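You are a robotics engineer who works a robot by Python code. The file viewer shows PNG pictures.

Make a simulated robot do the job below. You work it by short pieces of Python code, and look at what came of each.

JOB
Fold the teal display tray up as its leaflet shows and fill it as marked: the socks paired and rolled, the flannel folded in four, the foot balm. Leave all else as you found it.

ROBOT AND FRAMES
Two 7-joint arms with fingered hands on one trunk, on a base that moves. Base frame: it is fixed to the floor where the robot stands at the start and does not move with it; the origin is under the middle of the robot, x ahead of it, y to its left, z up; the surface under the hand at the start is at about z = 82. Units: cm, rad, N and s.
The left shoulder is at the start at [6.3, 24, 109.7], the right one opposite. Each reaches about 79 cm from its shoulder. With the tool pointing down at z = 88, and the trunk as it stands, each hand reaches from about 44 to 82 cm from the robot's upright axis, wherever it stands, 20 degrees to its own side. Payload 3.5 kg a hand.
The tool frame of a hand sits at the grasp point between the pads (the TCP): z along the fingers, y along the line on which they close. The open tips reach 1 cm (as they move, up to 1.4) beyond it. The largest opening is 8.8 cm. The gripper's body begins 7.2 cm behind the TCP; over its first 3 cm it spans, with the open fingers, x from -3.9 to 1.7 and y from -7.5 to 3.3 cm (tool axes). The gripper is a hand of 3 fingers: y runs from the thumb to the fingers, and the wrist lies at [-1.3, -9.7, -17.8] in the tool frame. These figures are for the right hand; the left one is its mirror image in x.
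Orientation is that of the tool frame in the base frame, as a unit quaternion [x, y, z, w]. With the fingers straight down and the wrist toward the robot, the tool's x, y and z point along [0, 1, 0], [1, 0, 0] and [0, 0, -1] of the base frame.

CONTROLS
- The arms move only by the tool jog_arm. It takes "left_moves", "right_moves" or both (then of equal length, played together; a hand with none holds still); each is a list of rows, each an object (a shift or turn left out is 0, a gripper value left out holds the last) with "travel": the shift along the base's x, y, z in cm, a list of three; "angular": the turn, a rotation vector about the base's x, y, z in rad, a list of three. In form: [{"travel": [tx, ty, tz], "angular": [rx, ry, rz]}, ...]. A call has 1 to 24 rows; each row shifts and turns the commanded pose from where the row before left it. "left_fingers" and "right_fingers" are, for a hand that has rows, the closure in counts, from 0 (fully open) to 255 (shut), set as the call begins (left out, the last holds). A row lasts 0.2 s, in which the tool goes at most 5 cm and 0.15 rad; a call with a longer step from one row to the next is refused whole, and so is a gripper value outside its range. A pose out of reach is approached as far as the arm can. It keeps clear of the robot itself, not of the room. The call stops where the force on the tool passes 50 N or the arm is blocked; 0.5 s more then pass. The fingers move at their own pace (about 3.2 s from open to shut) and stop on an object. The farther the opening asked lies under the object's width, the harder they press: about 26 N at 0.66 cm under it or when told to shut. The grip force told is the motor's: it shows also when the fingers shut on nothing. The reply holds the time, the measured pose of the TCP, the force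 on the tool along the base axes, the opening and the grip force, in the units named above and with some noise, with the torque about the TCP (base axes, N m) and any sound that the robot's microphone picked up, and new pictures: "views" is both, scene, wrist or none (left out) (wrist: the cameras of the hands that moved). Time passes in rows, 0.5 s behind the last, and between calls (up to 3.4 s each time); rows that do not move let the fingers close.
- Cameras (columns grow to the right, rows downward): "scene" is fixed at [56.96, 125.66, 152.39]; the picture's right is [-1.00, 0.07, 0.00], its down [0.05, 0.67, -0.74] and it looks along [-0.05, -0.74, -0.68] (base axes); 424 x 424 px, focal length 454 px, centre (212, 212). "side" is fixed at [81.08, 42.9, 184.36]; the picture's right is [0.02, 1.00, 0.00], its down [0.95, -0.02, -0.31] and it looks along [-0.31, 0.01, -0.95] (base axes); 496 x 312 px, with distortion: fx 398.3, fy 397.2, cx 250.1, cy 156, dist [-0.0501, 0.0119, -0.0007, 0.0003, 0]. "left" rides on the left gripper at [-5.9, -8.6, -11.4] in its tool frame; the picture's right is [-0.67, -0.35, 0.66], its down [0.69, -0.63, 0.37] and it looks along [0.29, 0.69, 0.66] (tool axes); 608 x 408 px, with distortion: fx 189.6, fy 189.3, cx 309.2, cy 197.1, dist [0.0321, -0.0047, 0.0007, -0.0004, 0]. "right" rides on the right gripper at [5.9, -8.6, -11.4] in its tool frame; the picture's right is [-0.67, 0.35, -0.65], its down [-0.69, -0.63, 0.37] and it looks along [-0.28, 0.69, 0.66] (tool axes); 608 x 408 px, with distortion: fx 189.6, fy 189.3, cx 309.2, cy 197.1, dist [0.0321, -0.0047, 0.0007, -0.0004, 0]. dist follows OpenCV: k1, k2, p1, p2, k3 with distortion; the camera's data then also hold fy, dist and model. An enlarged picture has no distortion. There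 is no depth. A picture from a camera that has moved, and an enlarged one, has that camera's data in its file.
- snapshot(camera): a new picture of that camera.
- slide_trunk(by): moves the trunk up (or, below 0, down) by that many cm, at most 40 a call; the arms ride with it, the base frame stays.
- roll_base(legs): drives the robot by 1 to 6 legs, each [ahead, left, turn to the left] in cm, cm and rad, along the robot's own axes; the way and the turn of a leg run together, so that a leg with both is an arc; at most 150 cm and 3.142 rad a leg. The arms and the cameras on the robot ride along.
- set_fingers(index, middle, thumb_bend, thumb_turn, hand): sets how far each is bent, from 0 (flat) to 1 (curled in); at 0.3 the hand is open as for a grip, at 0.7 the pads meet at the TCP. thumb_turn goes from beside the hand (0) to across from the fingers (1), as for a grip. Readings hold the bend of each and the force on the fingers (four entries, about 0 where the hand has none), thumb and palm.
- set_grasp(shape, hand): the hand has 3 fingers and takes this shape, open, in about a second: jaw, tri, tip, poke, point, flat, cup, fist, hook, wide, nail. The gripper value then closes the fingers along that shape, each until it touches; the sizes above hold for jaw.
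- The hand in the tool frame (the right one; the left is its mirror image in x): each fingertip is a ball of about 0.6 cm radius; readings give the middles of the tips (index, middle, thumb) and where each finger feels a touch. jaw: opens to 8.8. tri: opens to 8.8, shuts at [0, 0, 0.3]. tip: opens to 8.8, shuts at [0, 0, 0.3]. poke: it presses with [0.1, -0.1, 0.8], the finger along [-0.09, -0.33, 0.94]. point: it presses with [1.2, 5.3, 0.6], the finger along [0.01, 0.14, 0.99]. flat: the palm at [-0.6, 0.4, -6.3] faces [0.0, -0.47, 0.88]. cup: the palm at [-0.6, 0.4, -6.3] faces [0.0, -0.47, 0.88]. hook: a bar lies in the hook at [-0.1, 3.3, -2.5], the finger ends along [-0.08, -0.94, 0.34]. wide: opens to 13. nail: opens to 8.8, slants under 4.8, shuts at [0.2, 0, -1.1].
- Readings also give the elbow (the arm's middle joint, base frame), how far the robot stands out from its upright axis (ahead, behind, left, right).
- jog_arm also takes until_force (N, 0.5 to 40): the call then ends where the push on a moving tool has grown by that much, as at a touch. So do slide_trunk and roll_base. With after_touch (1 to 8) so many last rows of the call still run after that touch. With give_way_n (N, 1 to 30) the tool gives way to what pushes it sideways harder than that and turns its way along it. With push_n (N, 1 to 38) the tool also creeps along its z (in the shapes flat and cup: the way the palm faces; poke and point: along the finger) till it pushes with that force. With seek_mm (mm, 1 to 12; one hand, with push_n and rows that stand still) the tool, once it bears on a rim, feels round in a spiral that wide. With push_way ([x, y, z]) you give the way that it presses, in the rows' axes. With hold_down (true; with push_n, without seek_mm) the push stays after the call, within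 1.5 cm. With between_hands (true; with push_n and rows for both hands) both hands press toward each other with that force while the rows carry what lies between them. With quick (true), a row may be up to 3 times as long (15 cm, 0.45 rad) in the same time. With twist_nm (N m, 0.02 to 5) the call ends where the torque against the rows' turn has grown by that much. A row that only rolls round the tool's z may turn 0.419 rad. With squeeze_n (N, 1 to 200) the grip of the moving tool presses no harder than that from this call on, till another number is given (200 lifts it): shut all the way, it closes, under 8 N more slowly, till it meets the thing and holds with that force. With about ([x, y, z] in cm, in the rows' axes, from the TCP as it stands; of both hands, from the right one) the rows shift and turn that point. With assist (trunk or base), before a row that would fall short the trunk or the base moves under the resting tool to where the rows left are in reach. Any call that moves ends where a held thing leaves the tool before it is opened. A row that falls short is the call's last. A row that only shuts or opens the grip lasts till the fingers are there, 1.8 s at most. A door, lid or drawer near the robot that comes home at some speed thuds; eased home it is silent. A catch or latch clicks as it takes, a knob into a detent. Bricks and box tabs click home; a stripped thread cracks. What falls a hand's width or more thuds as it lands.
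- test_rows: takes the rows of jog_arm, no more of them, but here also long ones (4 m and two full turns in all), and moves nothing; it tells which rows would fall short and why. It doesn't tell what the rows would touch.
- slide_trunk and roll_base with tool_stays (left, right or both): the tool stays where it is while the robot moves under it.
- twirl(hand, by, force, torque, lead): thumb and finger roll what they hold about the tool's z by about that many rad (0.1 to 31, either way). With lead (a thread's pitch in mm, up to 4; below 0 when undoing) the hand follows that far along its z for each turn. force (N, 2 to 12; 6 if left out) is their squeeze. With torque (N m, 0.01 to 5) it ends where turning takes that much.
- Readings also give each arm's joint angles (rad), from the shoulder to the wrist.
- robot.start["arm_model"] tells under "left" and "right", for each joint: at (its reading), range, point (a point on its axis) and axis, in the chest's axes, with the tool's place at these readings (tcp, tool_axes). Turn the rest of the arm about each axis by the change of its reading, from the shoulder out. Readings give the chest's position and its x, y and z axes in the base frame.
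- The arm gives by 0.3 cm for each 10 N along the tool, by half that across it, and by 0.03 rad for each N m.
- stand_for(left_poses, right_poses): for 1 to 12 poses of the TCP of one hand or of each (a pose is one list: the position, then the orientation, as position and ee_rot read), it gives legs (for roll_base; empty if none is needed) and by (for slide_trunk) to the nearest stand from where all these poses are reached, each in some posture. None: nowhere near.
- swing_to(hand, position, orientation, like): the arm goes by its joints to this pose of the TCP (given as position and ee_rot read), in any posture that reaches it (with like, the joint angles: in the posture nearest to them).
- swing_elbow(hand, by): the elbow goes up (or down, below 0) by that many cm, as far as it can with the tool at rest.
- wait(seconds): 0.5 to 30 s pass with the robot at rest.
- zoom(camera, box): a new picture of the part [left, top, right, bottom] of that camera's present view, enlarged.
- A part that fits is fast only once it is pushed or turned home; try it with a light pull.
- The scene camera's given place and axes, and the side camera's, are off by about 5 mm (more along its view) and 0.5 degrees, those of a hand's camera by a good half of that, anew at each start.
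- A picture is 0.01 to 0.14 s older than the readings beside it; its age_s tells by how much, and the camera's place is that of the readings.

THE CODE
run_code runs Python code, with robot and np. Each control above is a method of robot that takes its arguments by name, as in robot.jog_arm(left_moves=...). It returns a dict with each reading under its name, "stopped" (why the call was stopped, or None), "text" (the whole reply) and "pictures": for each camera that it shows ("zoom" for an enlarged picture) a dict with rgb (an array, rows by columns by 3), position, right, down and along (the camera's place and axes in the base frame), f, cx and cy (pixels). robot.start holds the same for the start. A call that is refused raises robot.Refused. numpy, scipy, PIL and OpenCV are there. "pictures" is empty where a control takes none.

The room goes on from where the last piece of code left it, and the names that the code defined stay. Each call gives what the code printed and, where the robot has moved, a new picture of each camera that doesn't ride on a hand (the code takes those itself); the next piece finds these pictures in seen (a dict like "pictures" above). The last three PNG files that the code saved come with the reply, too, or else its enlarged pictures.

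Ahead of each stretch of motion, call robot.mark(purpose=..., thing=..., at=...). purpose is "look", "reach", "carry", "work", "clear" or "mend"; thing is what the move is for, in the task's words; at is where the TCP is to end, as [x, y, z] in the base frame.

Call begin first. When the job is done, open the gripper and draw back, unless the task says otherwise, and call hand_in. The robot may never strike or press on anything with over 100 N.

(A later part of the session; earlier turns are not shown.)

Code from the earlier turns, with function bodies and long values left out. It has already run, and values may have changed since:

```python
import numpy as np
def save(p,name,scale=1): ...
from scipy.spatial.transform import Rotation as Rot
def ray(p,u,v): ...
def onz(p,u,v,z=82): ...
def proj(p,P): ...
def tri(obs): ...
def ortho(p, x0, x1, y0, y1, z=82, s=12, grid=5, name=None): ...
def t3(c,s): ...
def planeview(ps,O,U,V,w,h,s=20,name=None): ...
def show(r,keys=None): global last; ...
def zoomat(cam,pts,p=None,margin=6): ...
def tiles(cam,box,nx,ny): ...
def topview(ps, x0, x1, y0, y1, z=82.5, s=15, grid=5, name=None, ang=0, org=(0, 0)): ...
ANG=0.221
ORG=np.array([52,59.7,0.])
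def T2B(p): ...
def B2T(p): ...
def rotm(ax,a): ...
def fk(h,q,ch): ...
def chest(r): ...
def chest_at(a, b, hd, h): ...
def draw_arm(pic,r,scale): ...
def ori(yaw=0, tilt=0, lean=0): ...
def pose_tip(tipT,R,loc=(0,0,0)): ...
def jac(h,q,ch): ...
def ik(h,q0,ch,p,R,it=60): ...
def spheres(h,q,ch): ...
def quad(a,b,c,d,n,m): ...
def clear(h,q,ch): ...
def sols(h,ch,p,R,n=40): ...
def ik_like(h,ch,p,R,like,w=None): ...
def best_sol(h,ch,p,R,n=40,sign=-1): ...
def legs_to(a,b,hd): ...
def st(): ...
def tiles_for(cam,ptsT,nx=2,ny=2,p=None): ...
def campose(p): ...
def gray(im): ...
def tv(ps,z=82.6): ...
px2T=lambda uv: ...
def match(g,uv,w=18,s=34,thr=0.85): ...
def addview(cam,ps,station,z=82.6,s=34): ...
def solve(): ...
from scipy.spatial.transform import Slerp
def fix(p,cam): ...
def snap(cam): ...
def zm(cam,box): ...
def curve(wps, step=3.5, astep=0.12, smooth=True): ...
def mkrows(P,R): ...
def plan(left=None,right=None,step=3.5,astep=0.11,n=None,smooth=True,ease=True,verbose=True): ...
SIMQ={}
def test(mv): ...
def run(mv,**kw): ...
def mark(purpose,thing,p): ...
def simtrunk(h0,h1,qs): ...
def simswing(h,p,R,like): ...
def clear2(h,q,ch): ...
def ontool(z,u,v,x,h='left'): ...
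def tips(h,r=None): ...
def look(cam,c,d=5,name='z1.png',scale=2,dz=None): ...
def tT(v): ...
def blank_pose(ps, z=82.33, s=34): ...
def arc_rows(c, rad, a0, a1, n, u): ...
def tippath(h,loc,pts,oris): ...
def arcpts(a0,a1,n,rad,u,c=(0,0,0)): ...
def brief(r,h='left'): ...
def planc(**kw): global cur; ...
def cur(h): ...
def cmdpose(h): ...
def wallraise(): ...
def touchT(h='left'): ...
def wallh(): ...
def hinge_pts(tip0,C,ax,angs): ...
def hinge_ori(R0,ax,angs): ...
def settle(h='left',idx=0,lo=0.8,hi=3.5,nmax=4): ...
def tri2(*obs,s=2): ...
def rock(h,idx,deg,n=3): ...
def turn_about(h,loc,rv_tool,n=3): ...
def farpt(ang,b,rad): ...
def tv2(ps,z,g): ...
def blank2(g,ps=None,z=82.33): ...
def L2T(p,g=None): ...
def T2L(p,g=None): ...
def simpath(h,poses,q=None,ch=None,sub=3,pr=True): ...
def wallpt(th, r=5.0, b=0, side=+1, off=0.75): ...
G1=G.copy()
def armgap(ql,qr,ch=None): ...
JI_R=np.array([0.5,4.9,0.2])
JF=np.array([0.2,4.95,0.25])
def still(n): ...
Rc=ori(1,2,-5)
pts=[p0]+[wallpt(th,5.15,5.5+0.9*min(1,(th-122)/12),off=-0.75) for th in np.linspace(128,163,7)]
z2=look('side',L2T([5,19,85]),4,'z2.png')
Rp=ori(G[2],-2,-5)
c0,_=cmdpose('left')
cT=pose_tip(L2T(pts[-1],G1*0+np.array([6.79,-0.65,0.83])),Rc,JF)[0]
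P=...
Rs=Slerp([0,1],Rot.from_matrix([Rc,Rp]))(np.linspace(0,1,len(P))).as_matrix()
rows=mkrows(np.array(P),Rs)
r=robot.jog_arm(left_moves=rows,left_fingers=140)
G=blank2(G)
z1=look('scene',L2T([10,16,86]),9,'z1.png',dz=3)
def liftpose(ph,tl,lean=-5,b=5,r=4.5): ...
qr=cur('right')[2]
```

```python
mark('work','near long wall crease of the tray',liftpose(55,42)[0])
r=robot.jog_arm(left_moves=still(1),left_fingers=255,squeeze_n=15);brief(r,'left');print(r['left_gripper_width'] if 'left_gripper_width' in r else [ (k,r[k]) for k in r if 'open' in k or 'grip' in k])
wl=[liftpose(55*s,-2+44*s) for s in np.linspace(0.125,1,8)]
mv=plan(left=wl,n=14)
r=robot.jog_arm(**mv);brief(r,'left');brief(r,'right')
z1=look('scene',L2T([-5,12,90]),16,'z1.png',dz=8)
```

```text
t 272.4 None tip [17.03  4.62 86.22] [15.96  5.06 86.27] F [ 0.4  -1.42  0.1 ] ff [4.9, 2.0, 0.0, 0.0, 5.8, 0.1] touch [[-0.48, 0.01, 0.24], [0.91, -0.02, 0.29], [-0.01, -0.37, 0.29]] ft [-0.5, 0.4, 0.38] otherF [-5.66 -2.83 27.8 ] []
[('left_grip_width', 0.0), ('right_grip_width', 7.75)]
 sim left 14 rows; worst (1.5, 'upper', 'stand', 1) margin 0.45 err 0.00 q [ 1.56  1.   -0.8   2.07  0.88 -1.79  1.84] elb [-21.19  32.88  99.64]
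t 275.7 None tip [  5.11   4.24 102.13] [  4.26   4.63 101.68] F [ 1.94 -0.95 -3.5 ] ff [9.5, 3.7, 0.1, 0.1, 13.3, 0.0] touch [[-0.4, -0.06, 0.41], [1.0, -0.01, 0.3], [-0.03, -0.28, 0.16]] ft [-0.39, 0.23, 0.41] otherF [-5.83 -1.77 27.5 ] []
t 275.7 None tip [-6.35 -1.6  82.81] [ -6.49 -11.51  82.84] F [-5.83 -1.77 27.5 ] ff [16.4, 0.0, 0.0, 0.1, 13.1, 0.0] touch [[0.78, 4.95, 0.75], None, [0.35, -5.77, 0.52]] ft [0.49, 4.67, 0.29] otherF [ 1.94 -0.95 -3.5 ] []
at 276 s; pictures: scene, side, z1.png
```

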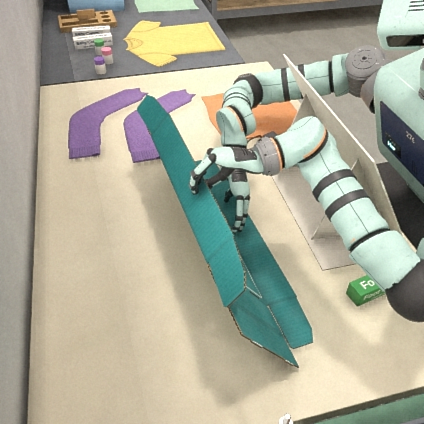

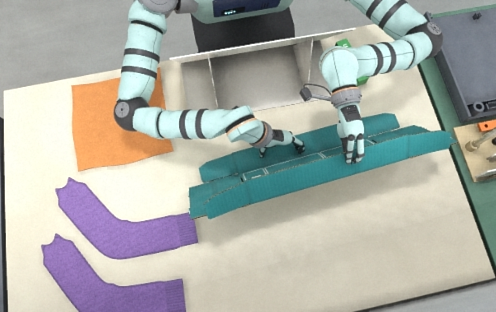

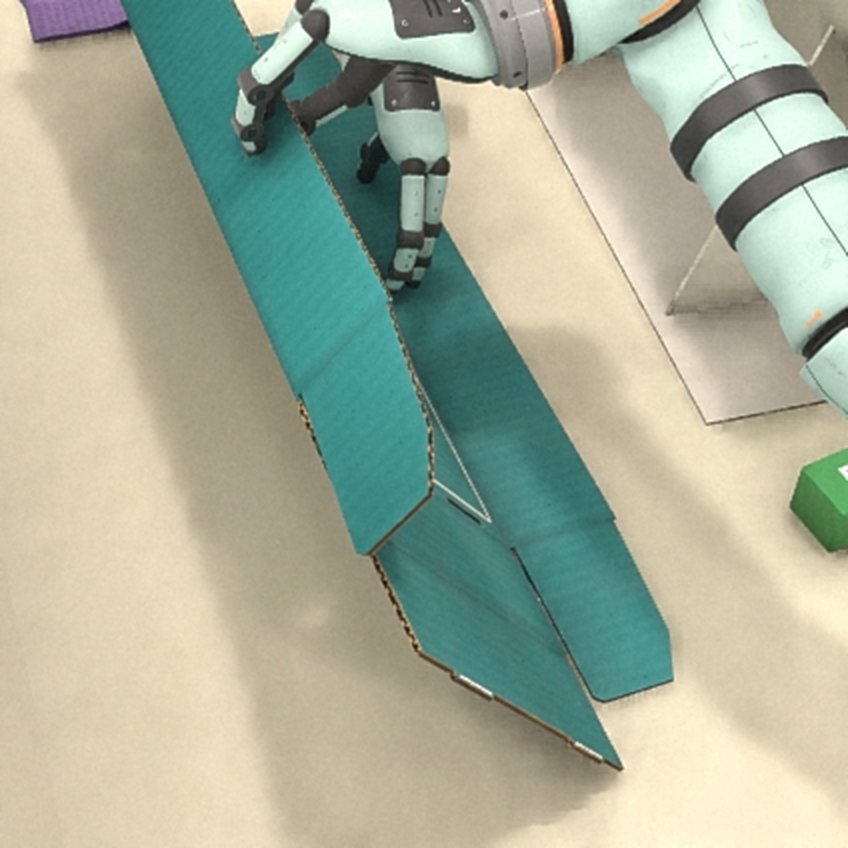

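```python
S=np.r_[1,0.95,0.86,0.75,0.63,0.51,0.41,0.32,0.24,0.16,0.09,0.035,0]
PL=[liftpose(55*s,-2+44*s) for s in S]
rl=mkrows(np.array([p for p,_ in PL]),np.array([R for _,R in PL]))
rr=still(5)+[{'travel':list(tT(v))} for v in ([-0.1,0,0.5],[0,0,0.6],[0,0,0.7],[0.2,0,0.8],[0.5,0,0.8],[0.7,0,0.6],[0.8,0,0.3])]
mark('work','near long wall crease of the tray',PL[-1][0])
r=robot.jog_arm(left_moves=rl,right_moves=rr);brief(r,'left');brief(r,'right')
G=blank2(G)
z1=look('scene',L2T([-13,19,84]),8,'z1.png',dz=3)
for th in (15,25,35):
    P_=T2B(L2T(wallpt(th,6.25,19.0,side=-1,off=0)));print(th,np.round(np.array(proj(z1,P_))*2))
print(T2L(tips('left')),T2L(tips('right')))
```

```text
t 279.4 None tip [16.87  4.69 86.31] [15.95  5.15 86.51] F [ 0.58 -1.05 -2.2 ] ff [11.6, 3.3, 0.1, 0.1, 14.7, 0.1] touch [[-0.35, -0.12, 0.3], [0.9, 0.0, 0.38], [0.1, -0.3, 0.31]] ft [-0.39, 0.23, 0.41] otherF [-0.45  1.64 -2.7 ] []
t 279.4 None tip [-3.93 -1.47 85.66] [ -4.05 -11.36  85.74] F [-0.45  1.64 -2.7 ] ff [0.0, 0.0, 0.0, 0.1, 0.0, 0.0] touch None ft [0.58, 4.87, 0.3] otherF [ 0.58 -1.05 -2.2 ] []
blank [ 5.97 -0.21  2.15] 35 0.05
15 [[499. 374.]]
25 [[491. 354.]]
35 [[477. 336.]]
[[11.07  4.49 86.31]
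 [11.22  5.84 86.33]
 [10.17  4.98 86.51]] [[ -9.94  -0.89  85.66]
 [ -8.35  -0.88  85.9 ]
 [-10.43 -10.77  85.74]]
at 279 s; pictures: scene, side, z1.png
```

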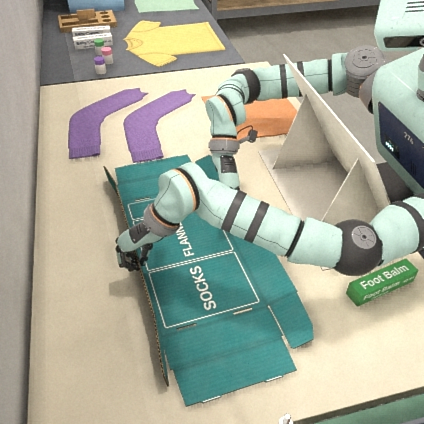

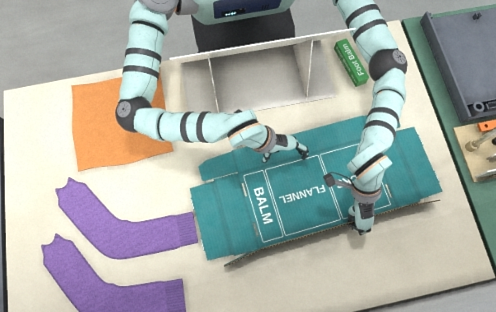

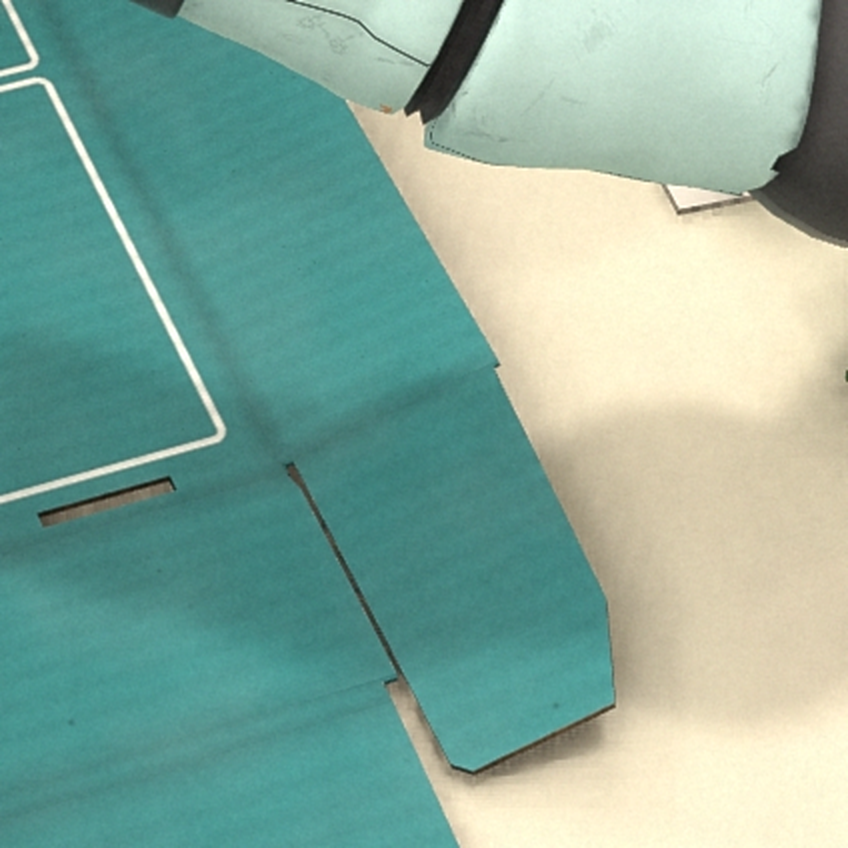

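```python
TJ=np.array([0,-2.7,0.4])
RN=ori(-18,18,-14)
RH=ori(82,1.5,-13)
p,R,_=cur('left')
wl=[(p+np.array([0,0,0.3]),R),(p+np.array([0,0,4.0])+tT([-1,0.3,0]),R),pose_tip(L2T([-13,10,88.5]),ori(-15,15,-13),TJ),pose_tip(L2T([-17.2,10.5,85.6]),RN,TJ),pose_tip(L2T([-17.4,10.5,83.1]),RN,TJ)]
wr=[pose_tip(L2T([-2,0,85.3]),RH,JI_R),pose_tip(L2T([0.8,0,84]),RH,JI_R),pose_tip(L2T([0.8,0,83.2]),RH,JI_R)]
mv=plan(left=wl,right=wr,n=18)
ql=SIMQ['left'];qr=SIMQ['right'];print(armgap(ql,qr))
for th in (45,90,120,150):
    ql=simpath('left',[pose_tip(L2T(wallpt(th,5.2,10.5-2*th/150,side=-1,off=-0.75)),ori(-18,18-8*th/150,-14),TJ)],ql);print(armgap(ql,qr))
```

```text
sim left 18 rows; worst (1.3, 'upper', 'stand', 1) margin 0.07 err 0.01 q [ 0.83  1.36 -0.49  2.44  1.05 -1.11  1.45] elb [-34.15  44.49  94.73]
 sim right 18 rows; worst (-1.7, 'upper', 'stand', 18) margin 0.84 err 0.02 q [ 1.61  0.51 -0.83  1.13  1.81 -1.36 -0.34] elb [-18.83 -33.45  95.18]
(15.4, 'palm', 'palm')
[((4.7, 'cam', 'stand'), 0.21, 0.0)] [ 1.01  1.32 -0.54  2.3   1.23 -1.17  1.38]
(12.8, 'palm', 'palm')
[((6.9, 'fore', 'stand'), 0.37, 0.0)] [ 1.16  1.26 -0.59  2.14  1.38 -1.23  1.29]
(10.8, 'palm', 'palm')
[((7.9, 'upper', 'table'), 0.5, 0.0)] [ 1.22  1.19 -0.63  2.02  1.41 -1.24  1.21]
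(9.2, 'palm', 'palm')
[((6.9, 'upper', 'table'), 0.61, 0.0)] [ 1.24  1.13 -0.67  1.91  1.41 -1.23  1.15]
(7.7, 'palm', 'palm')
at 279 s; pictures: none, as the robot has not moved
```

```python
for a_,b_,o in [(0.3,-4,(80,1.5,-15)),(0,-4,(80,3,-20)),(0,-6,(80,2,-17)),(-0.5,-5,(84,2,-20))]:
    print(a_,b_,o);simpath('right',[pose_tip(L2T([a_,b_,82.8]),ori(*o),JI_R)])
for o in [(-25,16,-14),(-22,15,-18),(-30,16,-16)]:
    print(o);simpath('left',[pose_tip(L2T([-13,10,88.5]),ori(*o),TJ),pose_tip(L2T([-17.3,10,83]),ori(*o),TJ)])
```

```text
0.3 -4 (80, 1.5, -15)
[((0.3, 'upper', 'stand'), 1.03, 0.0)] [ 1.54  0.63 -0.81  1.29  1.77 -1.34 -0.29]
0 -4 (80, 3, -20)
[((0.9, 'upper', 'stand'), 1.06, 0.0)] [ 1.48  0.66 -0.8   1.4   1.65 -1.27 -0.28]
0 -6 (80, 2, -17)
[((1.3, 'upper', 'stand'), 1.09, 0.0)] [ 1.49  0.68 -0.79  1.36  1.75 -1.32 -0.31]
-0.5 -5 (84, 2, -20)
[((1.1, 'upper', 'stand'), 1.07, 0.0)] [ 1.48  0.67 -0.78  1.38  1.74 -1.31 -0.38]
(-25, 16, -14)
[((6.1, 'fore', 'stand'), 0.3, 0.0), ((3.8, 'cam', 'stand'), 0.14, 0.0)] [ 0.84  1.34 -0.47  2.37  1.21 -1.05  1.22]
(-22, 15, -18)
[((6.7, 'fore', 'stand'), 0.32, 0.0), ((4.3, 'cam', 'stand'), 0.16, 0.0)] [ 0.81  1.34 -0.44  2.35  1.23 -1.02  1.25]
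(-30, 16, -16)
[((7.4, 'stalk', 'stand'), 0.36, 0.0), ((5.1, 'palm', 'table'), 0.2, 0.0)] [ 0.8   1.32 -0.41  2.31  1.34 -0.96  1.  ]
at 279 s; pictures: none, as the robot has not moved
```

```python
RN=ori(-26,16,-16);RH=ori(80,2,-17)
p,R,_=cur('left')
wl=[(p+np.array([0,0,4.0])+tT([-0.6,0.2,0]),R),pose_tip(L2T([-12,9.5,89]),ori(-22,14,-14),TJ),pose_tip(L2T([-17.2,9.5,85.8]),RN,TJ),pose_tip(L2T([-17.5,9.5,83.05]),RN,TJ)]
wr=[pose_tip(L2T([-2,-5,85.3]),RH,JI_R),pose_tip(L2T([0,-5.5,83.6]),RH,JI_R),pose_tip(L2T([0,-5.5,83.2]),RH,JI_R)]
mv=plan(left=wl,right=wr,n=16)
mv['left_moves']=still(2)+mv['left_moves']+still(4)
mv['right_moves']=mv['right_moves']+[{'travel':[0,0,-0.31]}]*6
mark('reach','near long wall of the tray',wl[-1][0])
r=robot.jog_arm(**mv,left_fingers=140,squeeze_n=200);brief(r,'left');brief(r,'right');st()
print(T2L(tips('left')),T2L(tips('right')))
z1=look('scene',L2T([-14,10,85]),6,'z1.png',dz=3)
```

```text
sim left 16 rows; worst (1.3, 'upper', 'stand', 1) margin 0.16 err 0.00 q [ 0.82  1.31 -0.44  2.36  1.25 -1.03  1.17] elb [-33.76  43.99  93.37]
 sim right 16 rows; worst (1.2, 'upper', 'stand', 14) margin 0.83 err 0.02 q [ 1.51  0.68 -0.8   1.36  1.75 -1.32 -0.29] elb [-20.5  -39.24  93.94]
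t 285.1 None tip [-7.51  6.04 84.76] [-11.93   8.63  83.19] F [-2.2  0.7 -0.7] ff [0.0, 0.0, 0.0, 0.1, 0.0, 0.0] touch None ft [-0.43, 2.63, 0.37] otherF [ 0.39  0.83 27.7 ] []
t 285.1 None tip [ 6.06 -5.54 82.74] [  4.81 -15.52  82.77] F [ 0.39  0.83 27.7 ] ff [8.5, 3.1, 0.0, 0.0, 18.7, 0.0] touch [[0.6, 4.99, 0.56], [-0.47, 5.34, 0.9], [-0.04, -5.65, 0.37]] ft [0.46, 4.85, 0.14] otherF [-2.2  0.7 -0.7] []
 robot T [-60.92  -5.28] -0.036 trunk [-10.0, 35.5]
  left T [-9.62  7.63 84.27] q [ 0.86  1.31 -0.48  2.33  1.24 -1.03  1.18] elbT [-33.39  43.89  93.6 ] (3.8, 'cam', 'stand')
  right T [  5.59 -10.39  82.85] q [ 1.49  0.67 -0.81  1.36  1.73 -1.3  -0.3 ] elbT [-20.83 -38.88  93.6 ] (1.2, 'upper', 'stand')
[[-13.24   6.75  84.76]
 [-12.69   7.91  84.46]
 [-17.56   9.5   83.19]] [[ -0.12  -5.33  82.74]
 [  1.14  -5.39  82.97]
 [ -1.74 -15.26  82.77]]
at 285 s; pictures: scene, side, z1.png
```

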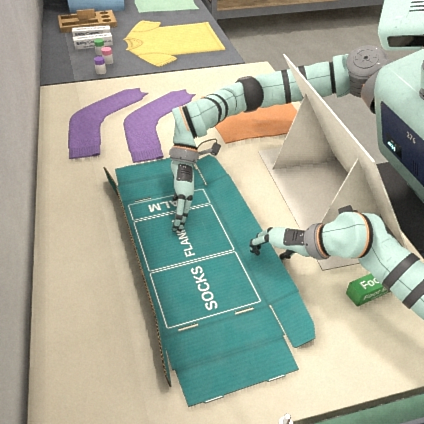

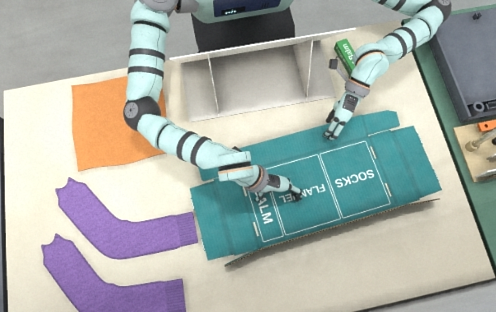

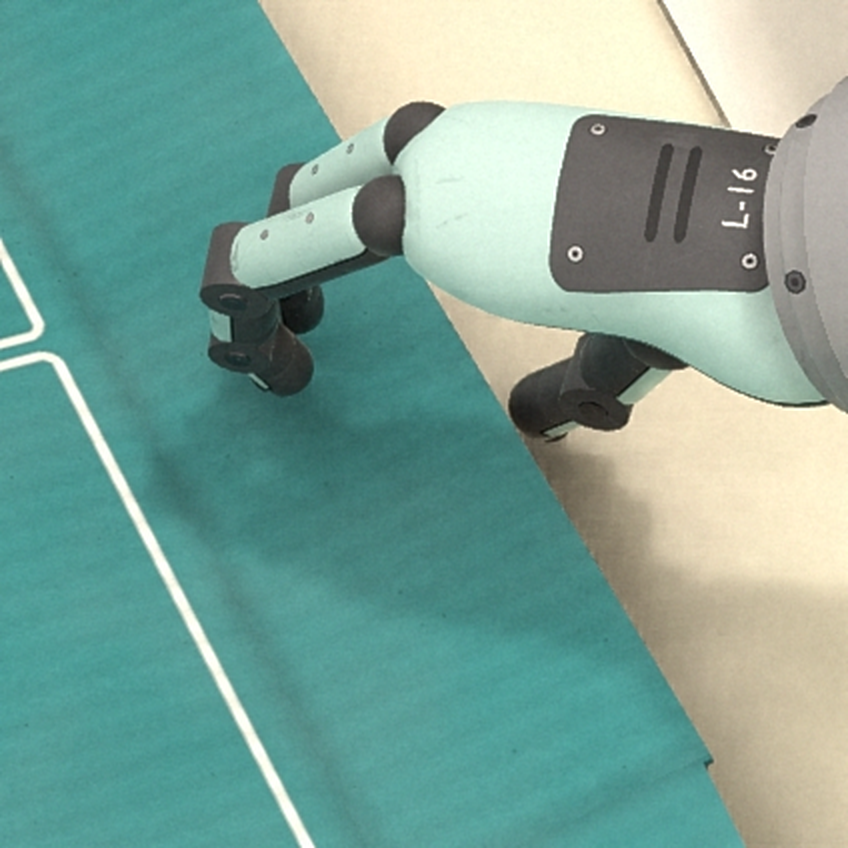

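```python
ths=np.linspace(28,100,10)
pts=[np.array([-17.5,9.5,83.05]),np.array([-16.4,9.3,83.05]),np.array([-15.4,9.1,83.35])]+[wallpt(th,r_,9.0,side=-1,off=-0.78) for th,r_ in zip(ths,np.linspace(5.35,5.1,10))]
oris=[RN]*3+[ori(-26+6*s,16-9*s,-16+3*s) for s in np.linspace(0.1,1,10)]
rows=tippath('left',TJ,[L2T(p) for p in pts],oris)
rr=[{'travel':[0,0,-0.15]},{'travel':[0,0,-0.15]}]+still(len(rows)-2)
mark('work','near long wall of the tray',pose_tip(L2T(pts[-1]),oris[-1],TJ)[0])
r=robot.jog_arm(left_moves=rows,right_moves=rr);brief(r,'right');brief(r,'left')
print(T2L(tips('left')),T2L(tips('right')),pts[-1],[T2L(p) for i,p in touchT('left')])
Gp=G.copy();G=blank2(G)
z=look('scene',L2T([-8,16,86]),11,'z1.png',dz=4)
```

```text
t 288.0 None tip [ 6.06 -5.43 82.61] [  4.92 -15.54  82.76] F [ 4.89 -0.59 33.8 ] ff [7.2, 3.7, 0.0, 0.0, 25.5, 0.1] touch [[0.64, 5.21, 0.53], [-0.61, 5.17, 0.81], [0.18, -5.72, 0.57]] ft [0.61, 5.07, 0.19] otherF [-9.58  2.97 -4.3 ] []
t 288.0 None tip [ 0.41  6.25 88.19] [-4.44  8.56 87.51] F [-9.58  2.97 -4.3 ] ff [0.0, 0.0, 0.0, 0.0, 6.6, 0.1] touch [None, None, [0.16, -2.37, 0.39]] ft [-0.43, 2.63, 0.37] otherF [ 4.89 -0.59 33.8 ] []
[[ -5.32   6.66  88.19]
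 [ -4.94   7.89  87.97]
 [-10.08   9.16  87.51]] [[ -0.11  -5.22  82.61]
 [  1.33  -5.64  82.95]
 [ -1.62 -15.29  82.76]] [-9.88  9.   87.36] [array([-9.69,  9.06, 87.45])]
blank [ 5.86 -0.18  2.35] 34 0.02
at 288 s; pictures: scene, side, z1.png
```

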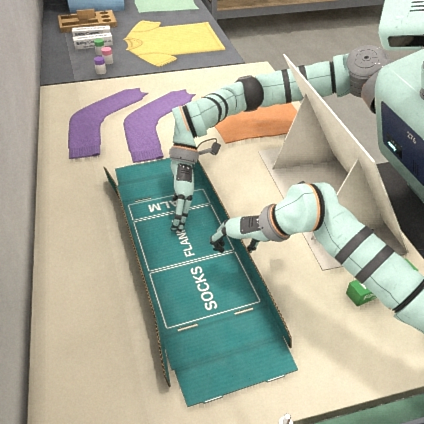

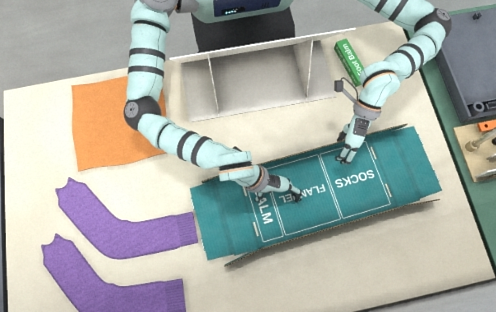

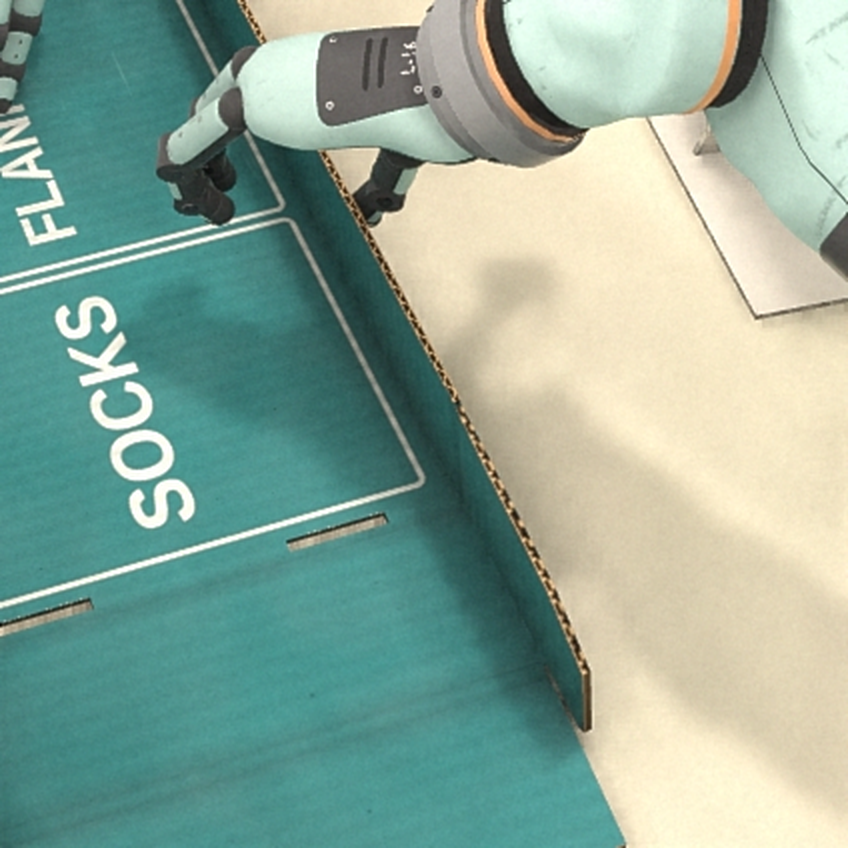

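```python
ths=np.linspace(100,160,9)
pts=[wallpt(th,r_,9.0,side=-1,off=-0.78) for th,r_ in zip(ths,np.linspace(5.1,5.0,9))]
oris=[ori(-20,7-7*s,-13+3*s) for s in np.linspace(0,1,9)]
rows=tippath('left',TJ,[L2T(p,Gp) for p in pts],oris)
mark('work','near long wall of the tray',pose_tip(L2T(pts[-1]),oris[-1],TJ)[0])
r=robot.jog_arm(left_moves=rows);brief(r,'right');brief(r,'left')
print(T2L(tips('left')),T2L(tips('right')),pts[-1],[T2L(p) for i,p in touchT('left')])
G=blank2(G)
z1=look('scene',L2T([-7,20,85]),8,'z1.png',dz=3)
for th in (140,150,160):
    P_=T2B(L2T(wallpt(th,6.25,19.0,side=-1,off=0)));print(th,np.round(np.array(proj(z1,P_))*2))
```

```text
t 290.1 None tip [ 6.06 -5.51 82.71] [  4.91 -15.51  82.75] F [ 6.88 -0.42 31.5 ] ff [3.2, 6.4, 0.1, 0.1, 24.3, 0.0] touch [[0.66, 5.2, 0.54], [-0.71, 5.32, 0.9], [0.11, -5.37, 0.5]] ft [0.46, 5.1, 0.13] otherF [-13.32   1.86  22.4 ] []
t 290.1 None tip [ 4.56  6.23 85.91] [-0.77  8.37 86.17] F [-13.32   1.86  22.4 ] ff [0.1, 0.0, 0.0, 0.0, 23.9, 0.0] touch [None, None, [0.08, -3.21, 0.81]] ft [-0.43, 2.63, 0.37] otherF [ 6.88 -0.42 31.5 ] []
[[-1.04  6.46 85.91]
 [-0.68  7.71 85.76]
 [-6.27  8.81 86.17]] [[ -0.02  -5.33  82.71]
 [  1.37  -5.66  82.99]
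 [ -1.57 -15.27  82.75]] [-5.57  9.   84.64] [array([-6.28,  9.08, 85.46])]
blank [ 5.87 -0.18  2.32] 28 0.02
140 [[316. 357.]]
150 [[291. 384.]]
160 [[272. 412.]]
at 290 s; pictures: scene, side, z1.png
```

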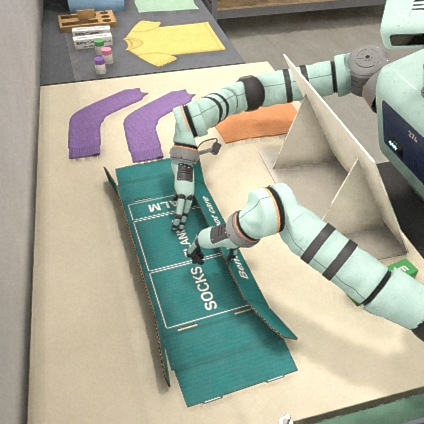

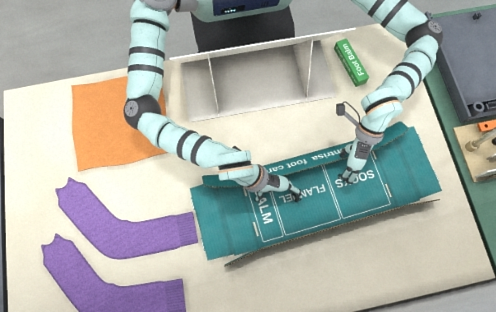

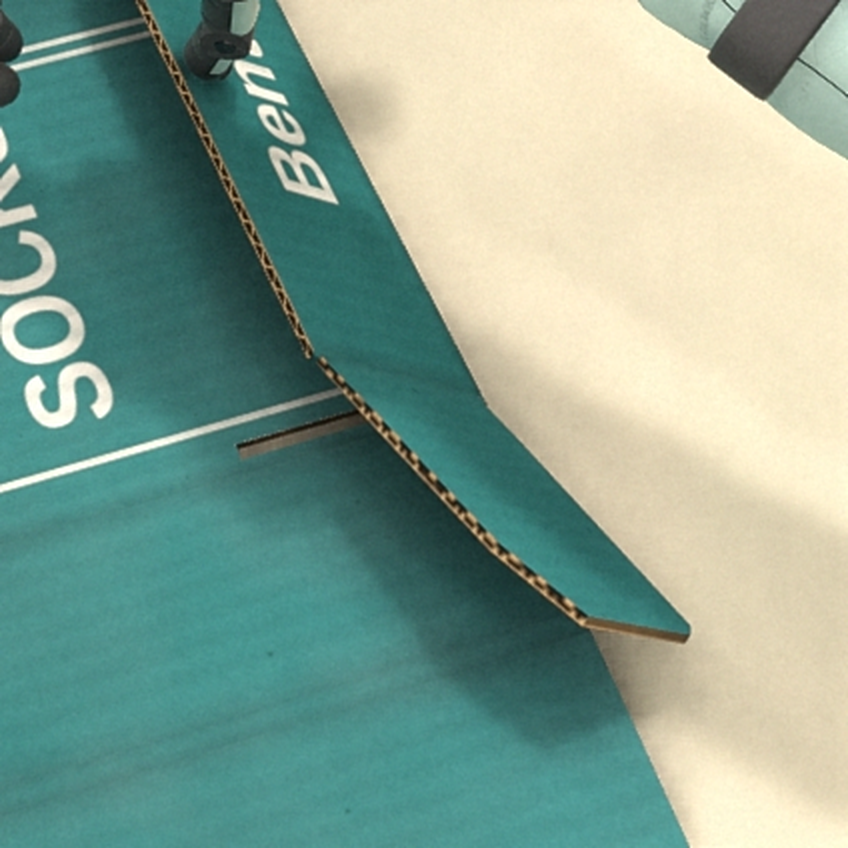

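```python
TO=np.array([0,-5.0,0.1])
P=[pts[-1],[-6.0,9,85.6],[-6.7,9,86.6],[-7.9,9,87.4],[-9.6,9.2,87.9],[-11.6,9.8,87.9],[-13.3,11.3,87.7],[-14.3,13.6,87.3],[-14.8,16.5,86.9],[-15.1,19.5,86.4],[-15.2,22.2,85.9],[-15.2,24.0,85.5],[-15.1,24.8,85.3]]
n=len(P);locs=[TJ+(TO-TJ)*min(1,max(0,(i-1)/8)) for i in range(n)]
oris=[ori(-20,0,-10+8*s) for s in np.linspace(0,1,n)]
PP_=[pose_tip(L2T(np.array(p,float),Gp),R,l) for p,R,l in zip(P,oris,locs)]
q=simpath('left',PP_[1::3])
rows=mkrows(np.array([p for p,_ in PP_]),np.array([R for _,R in PP_]))
mark('reach','near left ear of the tray',PP_[-1][0])
r=robot.jog_arm(left_moves=rows,left_fingers=0);brief(r,'right');brief(r,'left')
print(T2L(tips('left')))
G=blank2(G)
ps2=tiles('side',[190,100,450,280],3,2)
a=topview(ps2,-14,24,-34,36,z=88.3,s=12,grid=2,ang=ANG,org=ORG,name='t2.png')
z1=look('scene',L2T([-10,20,85]),8,'z1.png',dz=3)
for th in (70,80,90):
    P_=T2B(L2T(wallpt(th,6.25,19.0,side=-1,off=0)));print(th,np.round(np.array(proj(z1,P_))*2))
```

```text
[((6.8, 'palm', 'table'), 0.77, 0.0), ((9.0, 'upper', 'balm'), 0.64, 0.0), ((6.7, 'fore', 'stand'), 0.45, 0.0), ((6.9, 'palm', 'table'), 0.45, 0.0)] [ 1.07  1.52 -0.59  2.06  1.7  -1.27  0.95]
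t 293.7 None tip [ 6.15 -5.41 82.73] [  4.89 -15.58  82.75] F [ 3.71 -1.75 34.1 ] ff [2.7, 8.0, 0.1, 0.0, 25.7, 0.1] touch [[0.6, 5.09, 0.46], [-0.62, 5.21, 0.92], [0.2, -5.54, 0.5]] ft [0.45, 5.11, 0.14] otherF [-0.72 -1.38 -0.9 ] []
t 293.7 None tip [-1.04 20.2  85.15] [-10.26  24.17  85.36] F [-0.72 -1.38 -0.9 ] ff [0.0, 0.1, 0.0, 0.0, 0.0, 0.1] touch None ft [-0.53, 4.85, 0.3] otherF [ 3.71 -1.75 34.1 ] []
[[ -6.08  20.64  85.15]
 [ -5.53  21.93  85.07]
 [-15.13  24.98  85.36]]
blank [ 5.86 -0.18  2.32] 36 0.02
70 [[466. 273.]]
80 [[429. 276.]]
90 [[390. 285.]]
at 294 s; pictures: scene, side, t2.png, z1.png
```

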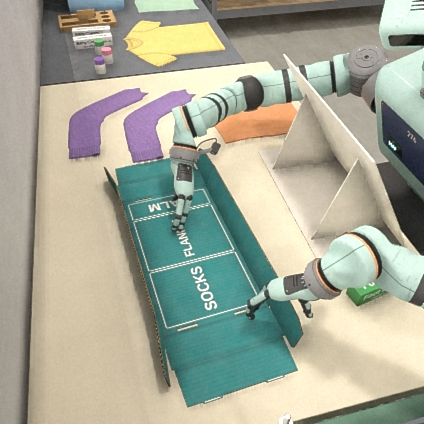

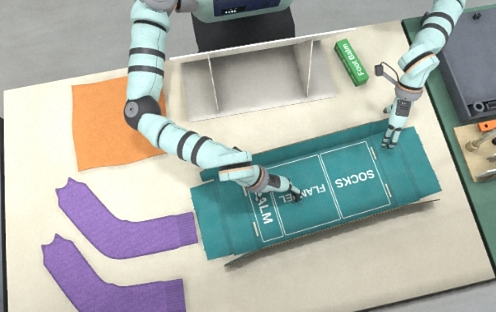

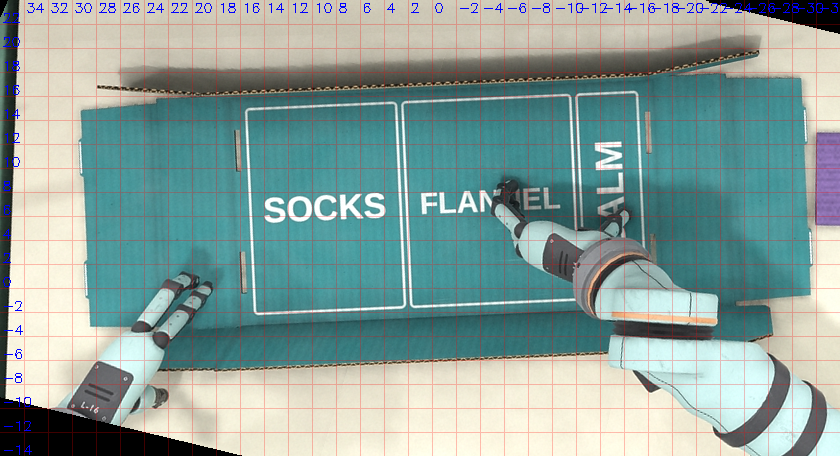

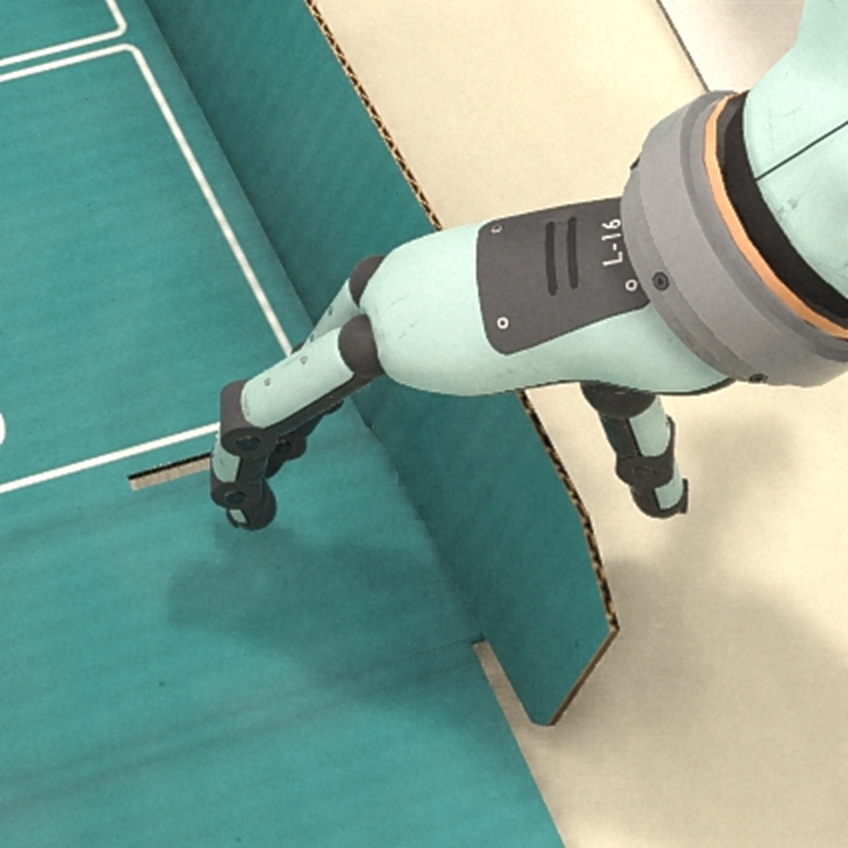

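```python
Rk=ori(-20,2,-8)
P=[T2L(B2T(cur('left')[0]+cur('left')[1]@TO)),[-15.0,23.3,85.7],[-14.7,20,86.2],[-14.2,16.3,86.7],[-13.6,13.2,87.0],[-12.8,11.4,87.15]]+[wallpt(th,5.25,11,side=-1,off=-0.78) for th in (80,95,110,123,134,143,151,157,161)]
n=len(P);R0=cur('left')[1];sl=Slerp([0,1],Rot.from_matrix([R0,Rk]))
oris=[sl(min(1,i/6)).as_matrix() for i in range(n)]
rows=tippath('left',TO,[L2T(np.array(p,float)) for p in P],oris)
mark('mend','near long wall of the tray',pose_tip(L2T(P[-1]),Rk,TO)[0])
r=robot.jog_arm(left_moves=rows);brief(r,'right');brief(r,'left')
print(T2L(tips('left')),P[-1],[T2L(p) for i,p in touchT('left')])
r=robot.wait(seconds=5);brief(r,'left')
z1=look('scene',L2T([-7,20,85]),8,'z1.png',dz=3)
for th in (140,150,160):
    P_=T2B(L2T(wallpt(th,6.25,19.0,side=-1,off=0)));print(th,np.round(np.array(proj(z1,P_))*2))
```

```text
t 297.0 None tip [ 6.12 -5.45 82.72] [  4.83 -15.45  82.77] F [ 8.59  0.84 32.3 ] ff [3.2, 6.1, 0.1, 0.0, 25.3, 0.1] touch [[0.72, 5.07, 0.48], [-0.62, 5.32, 0.89], [0.17, -5.6, 0.57]] ft [0.45, 5.11, 0.14] otherF [-12.67   1.1   14.9 ] []
t 297.0 None tip [ 8.9   6.65 85.48] [-1.07 10.5  85.87] F [-12.67   1.1   14.9 ] ff [0.0, 0.0, 0.0, 0.0, 19.3, 0.0] touch [None, None, [-0.15, -5.72, 0.13]] ft [-0.53, 4.85, 0.3] otherF [ 8.59  0.84 32.3 ] []
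[[ 3.31  6.7  85.48]
 [ 3.85  7.97 85.25]
 [-6.5  10.95 85.87]] [-5.29 11.   84.65] [array([-6.34, 11.02, 85.46])]
t 302.1 None tip [ 8.88  6.65 85.54] [-0.19 10.48 85.49] F [-10.99   3.08  14.4 ] ff [0.1, 0.0, 0.0, 0.0, 18.2, 0.1] touch [None, None, [0.12, -4.83, 0.39]] ft [-0.53, 4.85, 0.3] otherF [ 0.94 -2.67 30.1 ] []
140 [[315. 356.]]
150 [[290. 384.]]
160 [[271. 412.]]
at 302 s; pictures: scene, side, z1.png
```

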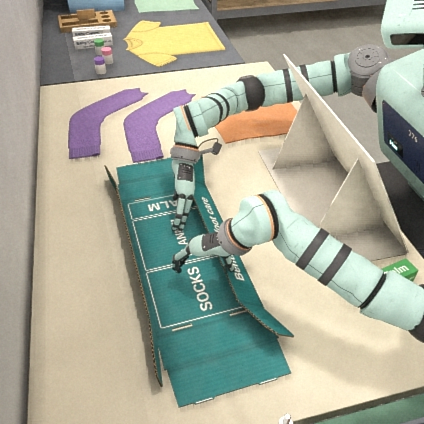

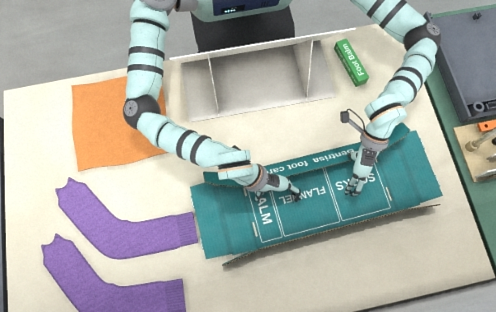

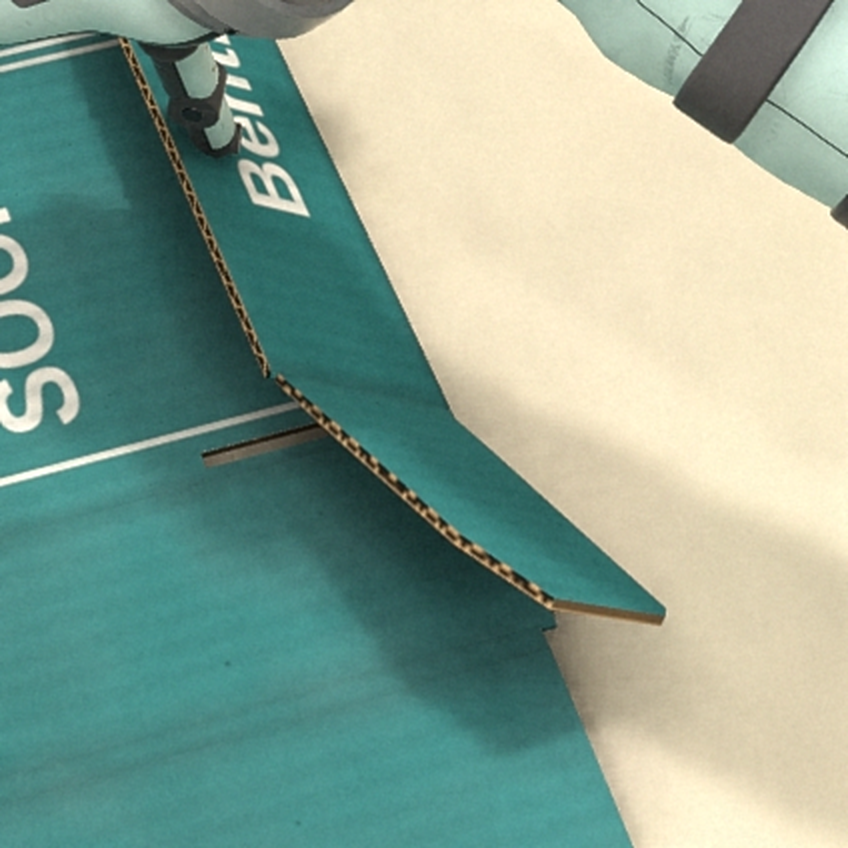

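```python
Gp=G.copy();G=blank2(G)
c0=pose_tip(L2T(P[-1],Gp),Rk,TO)
P=[[-6.5,11,85.6],[-7.2,11,86.6],[-8.4,11,87.4],[-10.1,11.2,87.9],[-11.9,11.9,87.9],[-13.5,13.6,87.5],[-14.5,16.4,86.9],[-15.1,19.5,86.3],[-15.3,22.2,85.8],[-15.3,24.0,85.5],[-15.2,24.7,85.3]]
n=len(P)
oris=[ori(-20,2-2*s,-8+6*s) for s in np.linspace(0,1,n)]
PP_=[c0]+[pose_tip(L2T(np.array(p,float)),R,TO) for p,R in zip(P,oris)]
rows=mkrows(np.array([p for p,_ in PP_]),np.array([R for _,R in PP_]))
mark('reach','near left ear of the tray',PP_[-1][0])
r=robot.jog_arm(left_moves=rows);brief(r,'right');brief(r,'left')
print(T2L(tips('left')))
G=blank2(G)
def locview(z=88.3,name='t2.png',cam='side',s=12):
    ps2=tiles('side',[190,100,450,280],3,2) if cam=='side' else tiles('scene',[100,150,320,410],2,2)
    return topview(ps2,-18,18,-34,36,z=z,s=s,grid=2,ang=ANG+np.radians(G[2]),org=T2B([G[0],G[1],0])[:2],name=name)
a=locview()
```

```text
blank [ 6.33 -0.27  0.8 ] 28 0.03
t 304.6 None tip [ 6.06 -5.36 82.68] [  4.83 -15.56  82.73] F [-1.35 -3.28 32.9 ] ff [3.1, 8.9, 0.0, 0.0, 23.0, 0.0] touch [[0.66, 5.08, 0.51], [-0.56, 5.16, 0.86], [-0.05, -5.73, 0.54]] ft [0.52, 5.17, 0.18] otherF [-0.61 -0.89 -1.  ] []
t 304.6 None tip [-0.12 20.26 85.1 ] [-9.18 24.12 85.26] F [-0.61 -0.89 -1.  ] ff [0.0, 0.0, 0.0, 0.0, 0.1, 0.0] touch None ft [-0.53, 4.85, 0.3] otherF [-1.35 -3.28 32.9 ] []
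[[ -6.16  20.62  85.1 ]
 [ -5.64  21.92  85.01]
 [-15.16  24.61  85.26]]
blank [ 6.4  -0.27  0.62] 36 0.03
at 305 s; pictures: scene, side, t2.png
```

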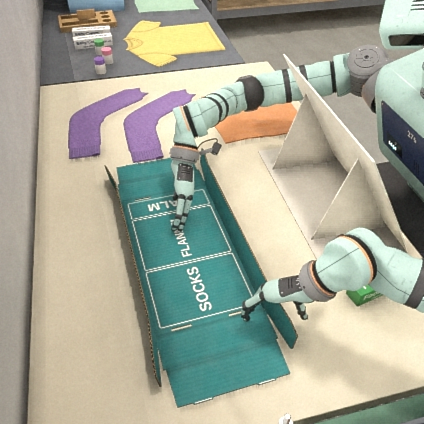

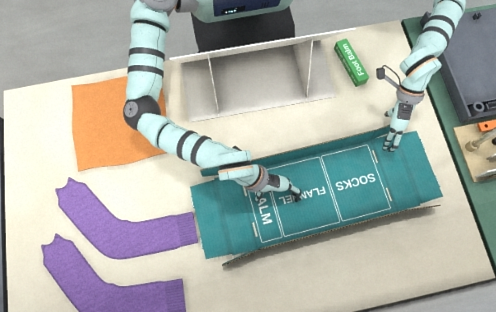

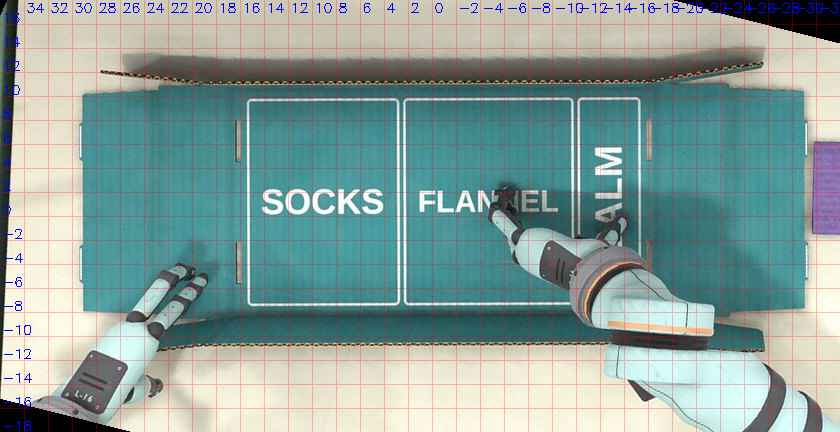

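```python
def earpt(psi,sa,sb,rho=6.8,z=85.3,off=0.8):
    # sa: +1 far, -1 near; sb: +1 left, -1 right; psi 0 = ear in line with its wall
    H=np.array([10.65 if sa>0 else -10.35,18.9 if sb>0 else -18.0]);t=np.radians(psi)
    u=np.array([-sa*np.sin(t),sb*np.cos(t)]);n=np.array([sa*np.cos(t),sb*np.sin(t)])
    return np.r_[H+rho*u+off*n,z]
Re=cur('left')[1]
P=[T2L(B2T(cur('left')[0]+Re@TO))]+[earpt(ps,-1,1) for ps in (-22,-8,8,25,42,59,76,93,108,122,134,144,151,155)]
rows=tippath('left',TO,[L2T(p) for p in P],[Re]*len(P))
mark('work','near left ear of the tray',pose_tip(L2T(P[-1]),Re,TO)[0])
r=robot.jog_arm(left_moves=rows);brief(r,'left')
print(T2L(tips('left')),P[-1])
z1=look('scene',L2T([-4,18,85]),8,'z1.png',dz=3)
```

```text
t 308.0 None tip [ 8.55  8.91 85.17] [-0.71 12.85 85.58] F [ 2.2   1.14 -1.7 ] ff [0.0, 0.0, 0.0, 0.1, 0.6, 0.1] touch [None, None, [-0.28, -5.96, 0.08]] ft [-0.53, 4.85, 0.3] otherF [-1.6 -2.1 33.5] []
[[ 2.25  9.16 85.17]
 [ 2.76 10.46 85.09]
 [-6.97 13.19 85.58]] [-6.75 13.08 85.3 ]
at 308 s; pictures: scene, side, z1.png
```

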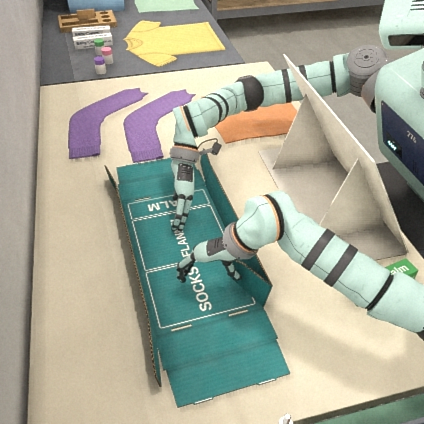

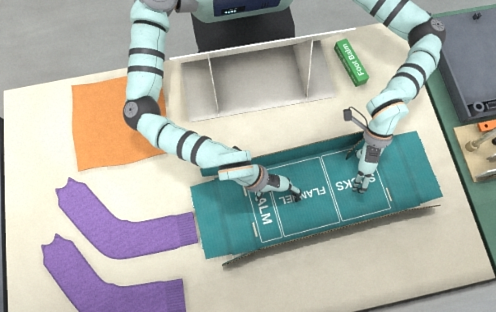

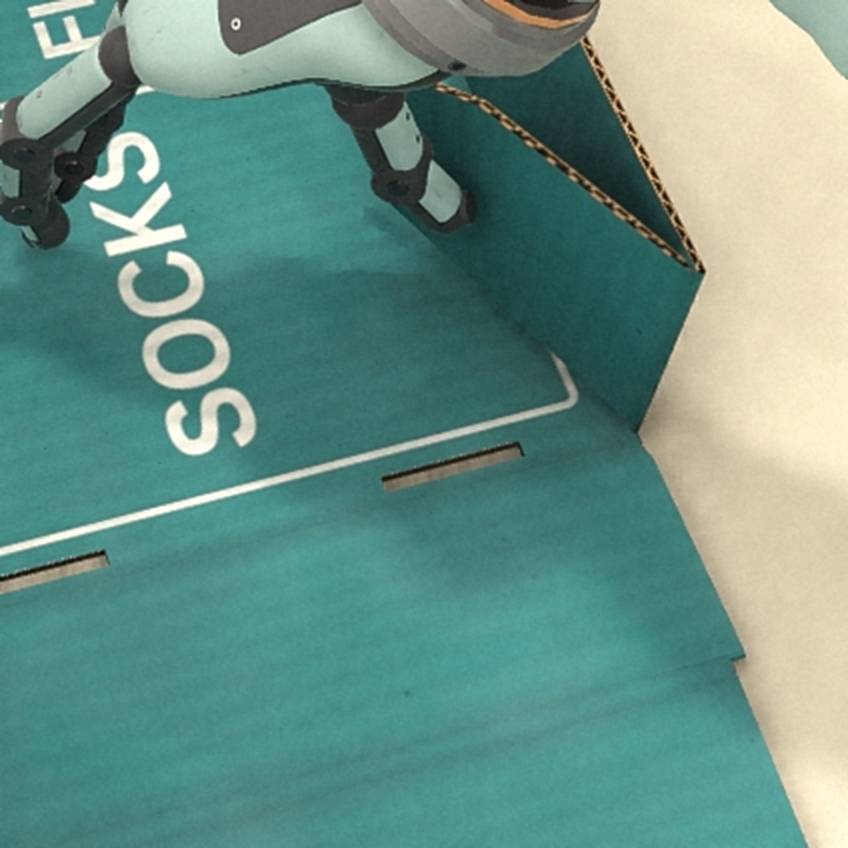

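```python
r=robot.wait(seconds=1.5);brief(r,'left')
Rf=ori(-14,0,-3)
f0=T2L(B2T(cur('left')[0]+Re@JF))
W=[f0+[1.8,2.5,0.3],[7.2,18.5,88.2],[10.8,23.3,90.0],[13.6,25.0,88.6],[13.9,25.2,85.6]]
wl=[pose_tip(L2T(np.array(w,float)),R,JF) for w,R in zip(W,[Re,Re,Rf,Rf,Rf])]
mv=plan(left=wl,n=11)
mark('reach','far left ear of the tray',wl[-1][0])
r=robot.jog_arm(**mv);brief(r,'left')
a=locview(z=87.6)
P=[np.array(W[-1],float)]+[earpt(ps,1,1,off=0.8+0.55*np.sin(np.radians(min(90,max(0,ps))))) for ps in (-12,4,21,38,55,72,89,105,120,133,143,151,155)]
rows=tippath('left',JF,[L2T(p) for p in P],[Rf]*len(P))
simpath('left',[pose_tip(L2T(p),Rf,JF) for p in P[::4]])
```

```text
t 309.6 None tip [ 8.56  8.92 85.17] [-0.88 12.97 85.5 ] F [ 2.09  1.07 -1.5 ] ff [0.1, 0.0, 0.0, 0.0, 0.5, 0.0] touch [None, None, [-0.3, -6.07, 0.02]] ft [-0.53, 4.85, 0.3] otherF [-1.51 -2.63 32.8 ] []
 sim left 11 rows; worst (6.4, 'palm', 'table', 1) margin 0.85 err 0.00 q [ 1.48  1.   -0.69  0.94  1.69 -1.37  0.37] elb [-21.96  33.83  98.24]
t 312.3 None tip [19.71 24.36 85.57] [10.25 27.24 85.79] F [-0.85 -1.04 -0.8 ] ff [0.1, 0.0, 0.1, 0.0, 0.1, 0.0] touch None ft [-0.53, 4.85, 0.3] otherF [-1.99 -2.01 32.5 ] []
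[((6.7, 'palm', 'table'), 0.91, 0.0), ((6.4, 'palm', 'table'), 1.12, 0.0), ((6.4, 'palm', 'table'), 0.85, 0.0), ((6.4, 'palm', 'table'), 0.96, 0.0)] [ 1.4   1.07 -0.77  1.56  1.56 -1.45  0.97]
at 313 s; pictures: scene, side, t2.png
```

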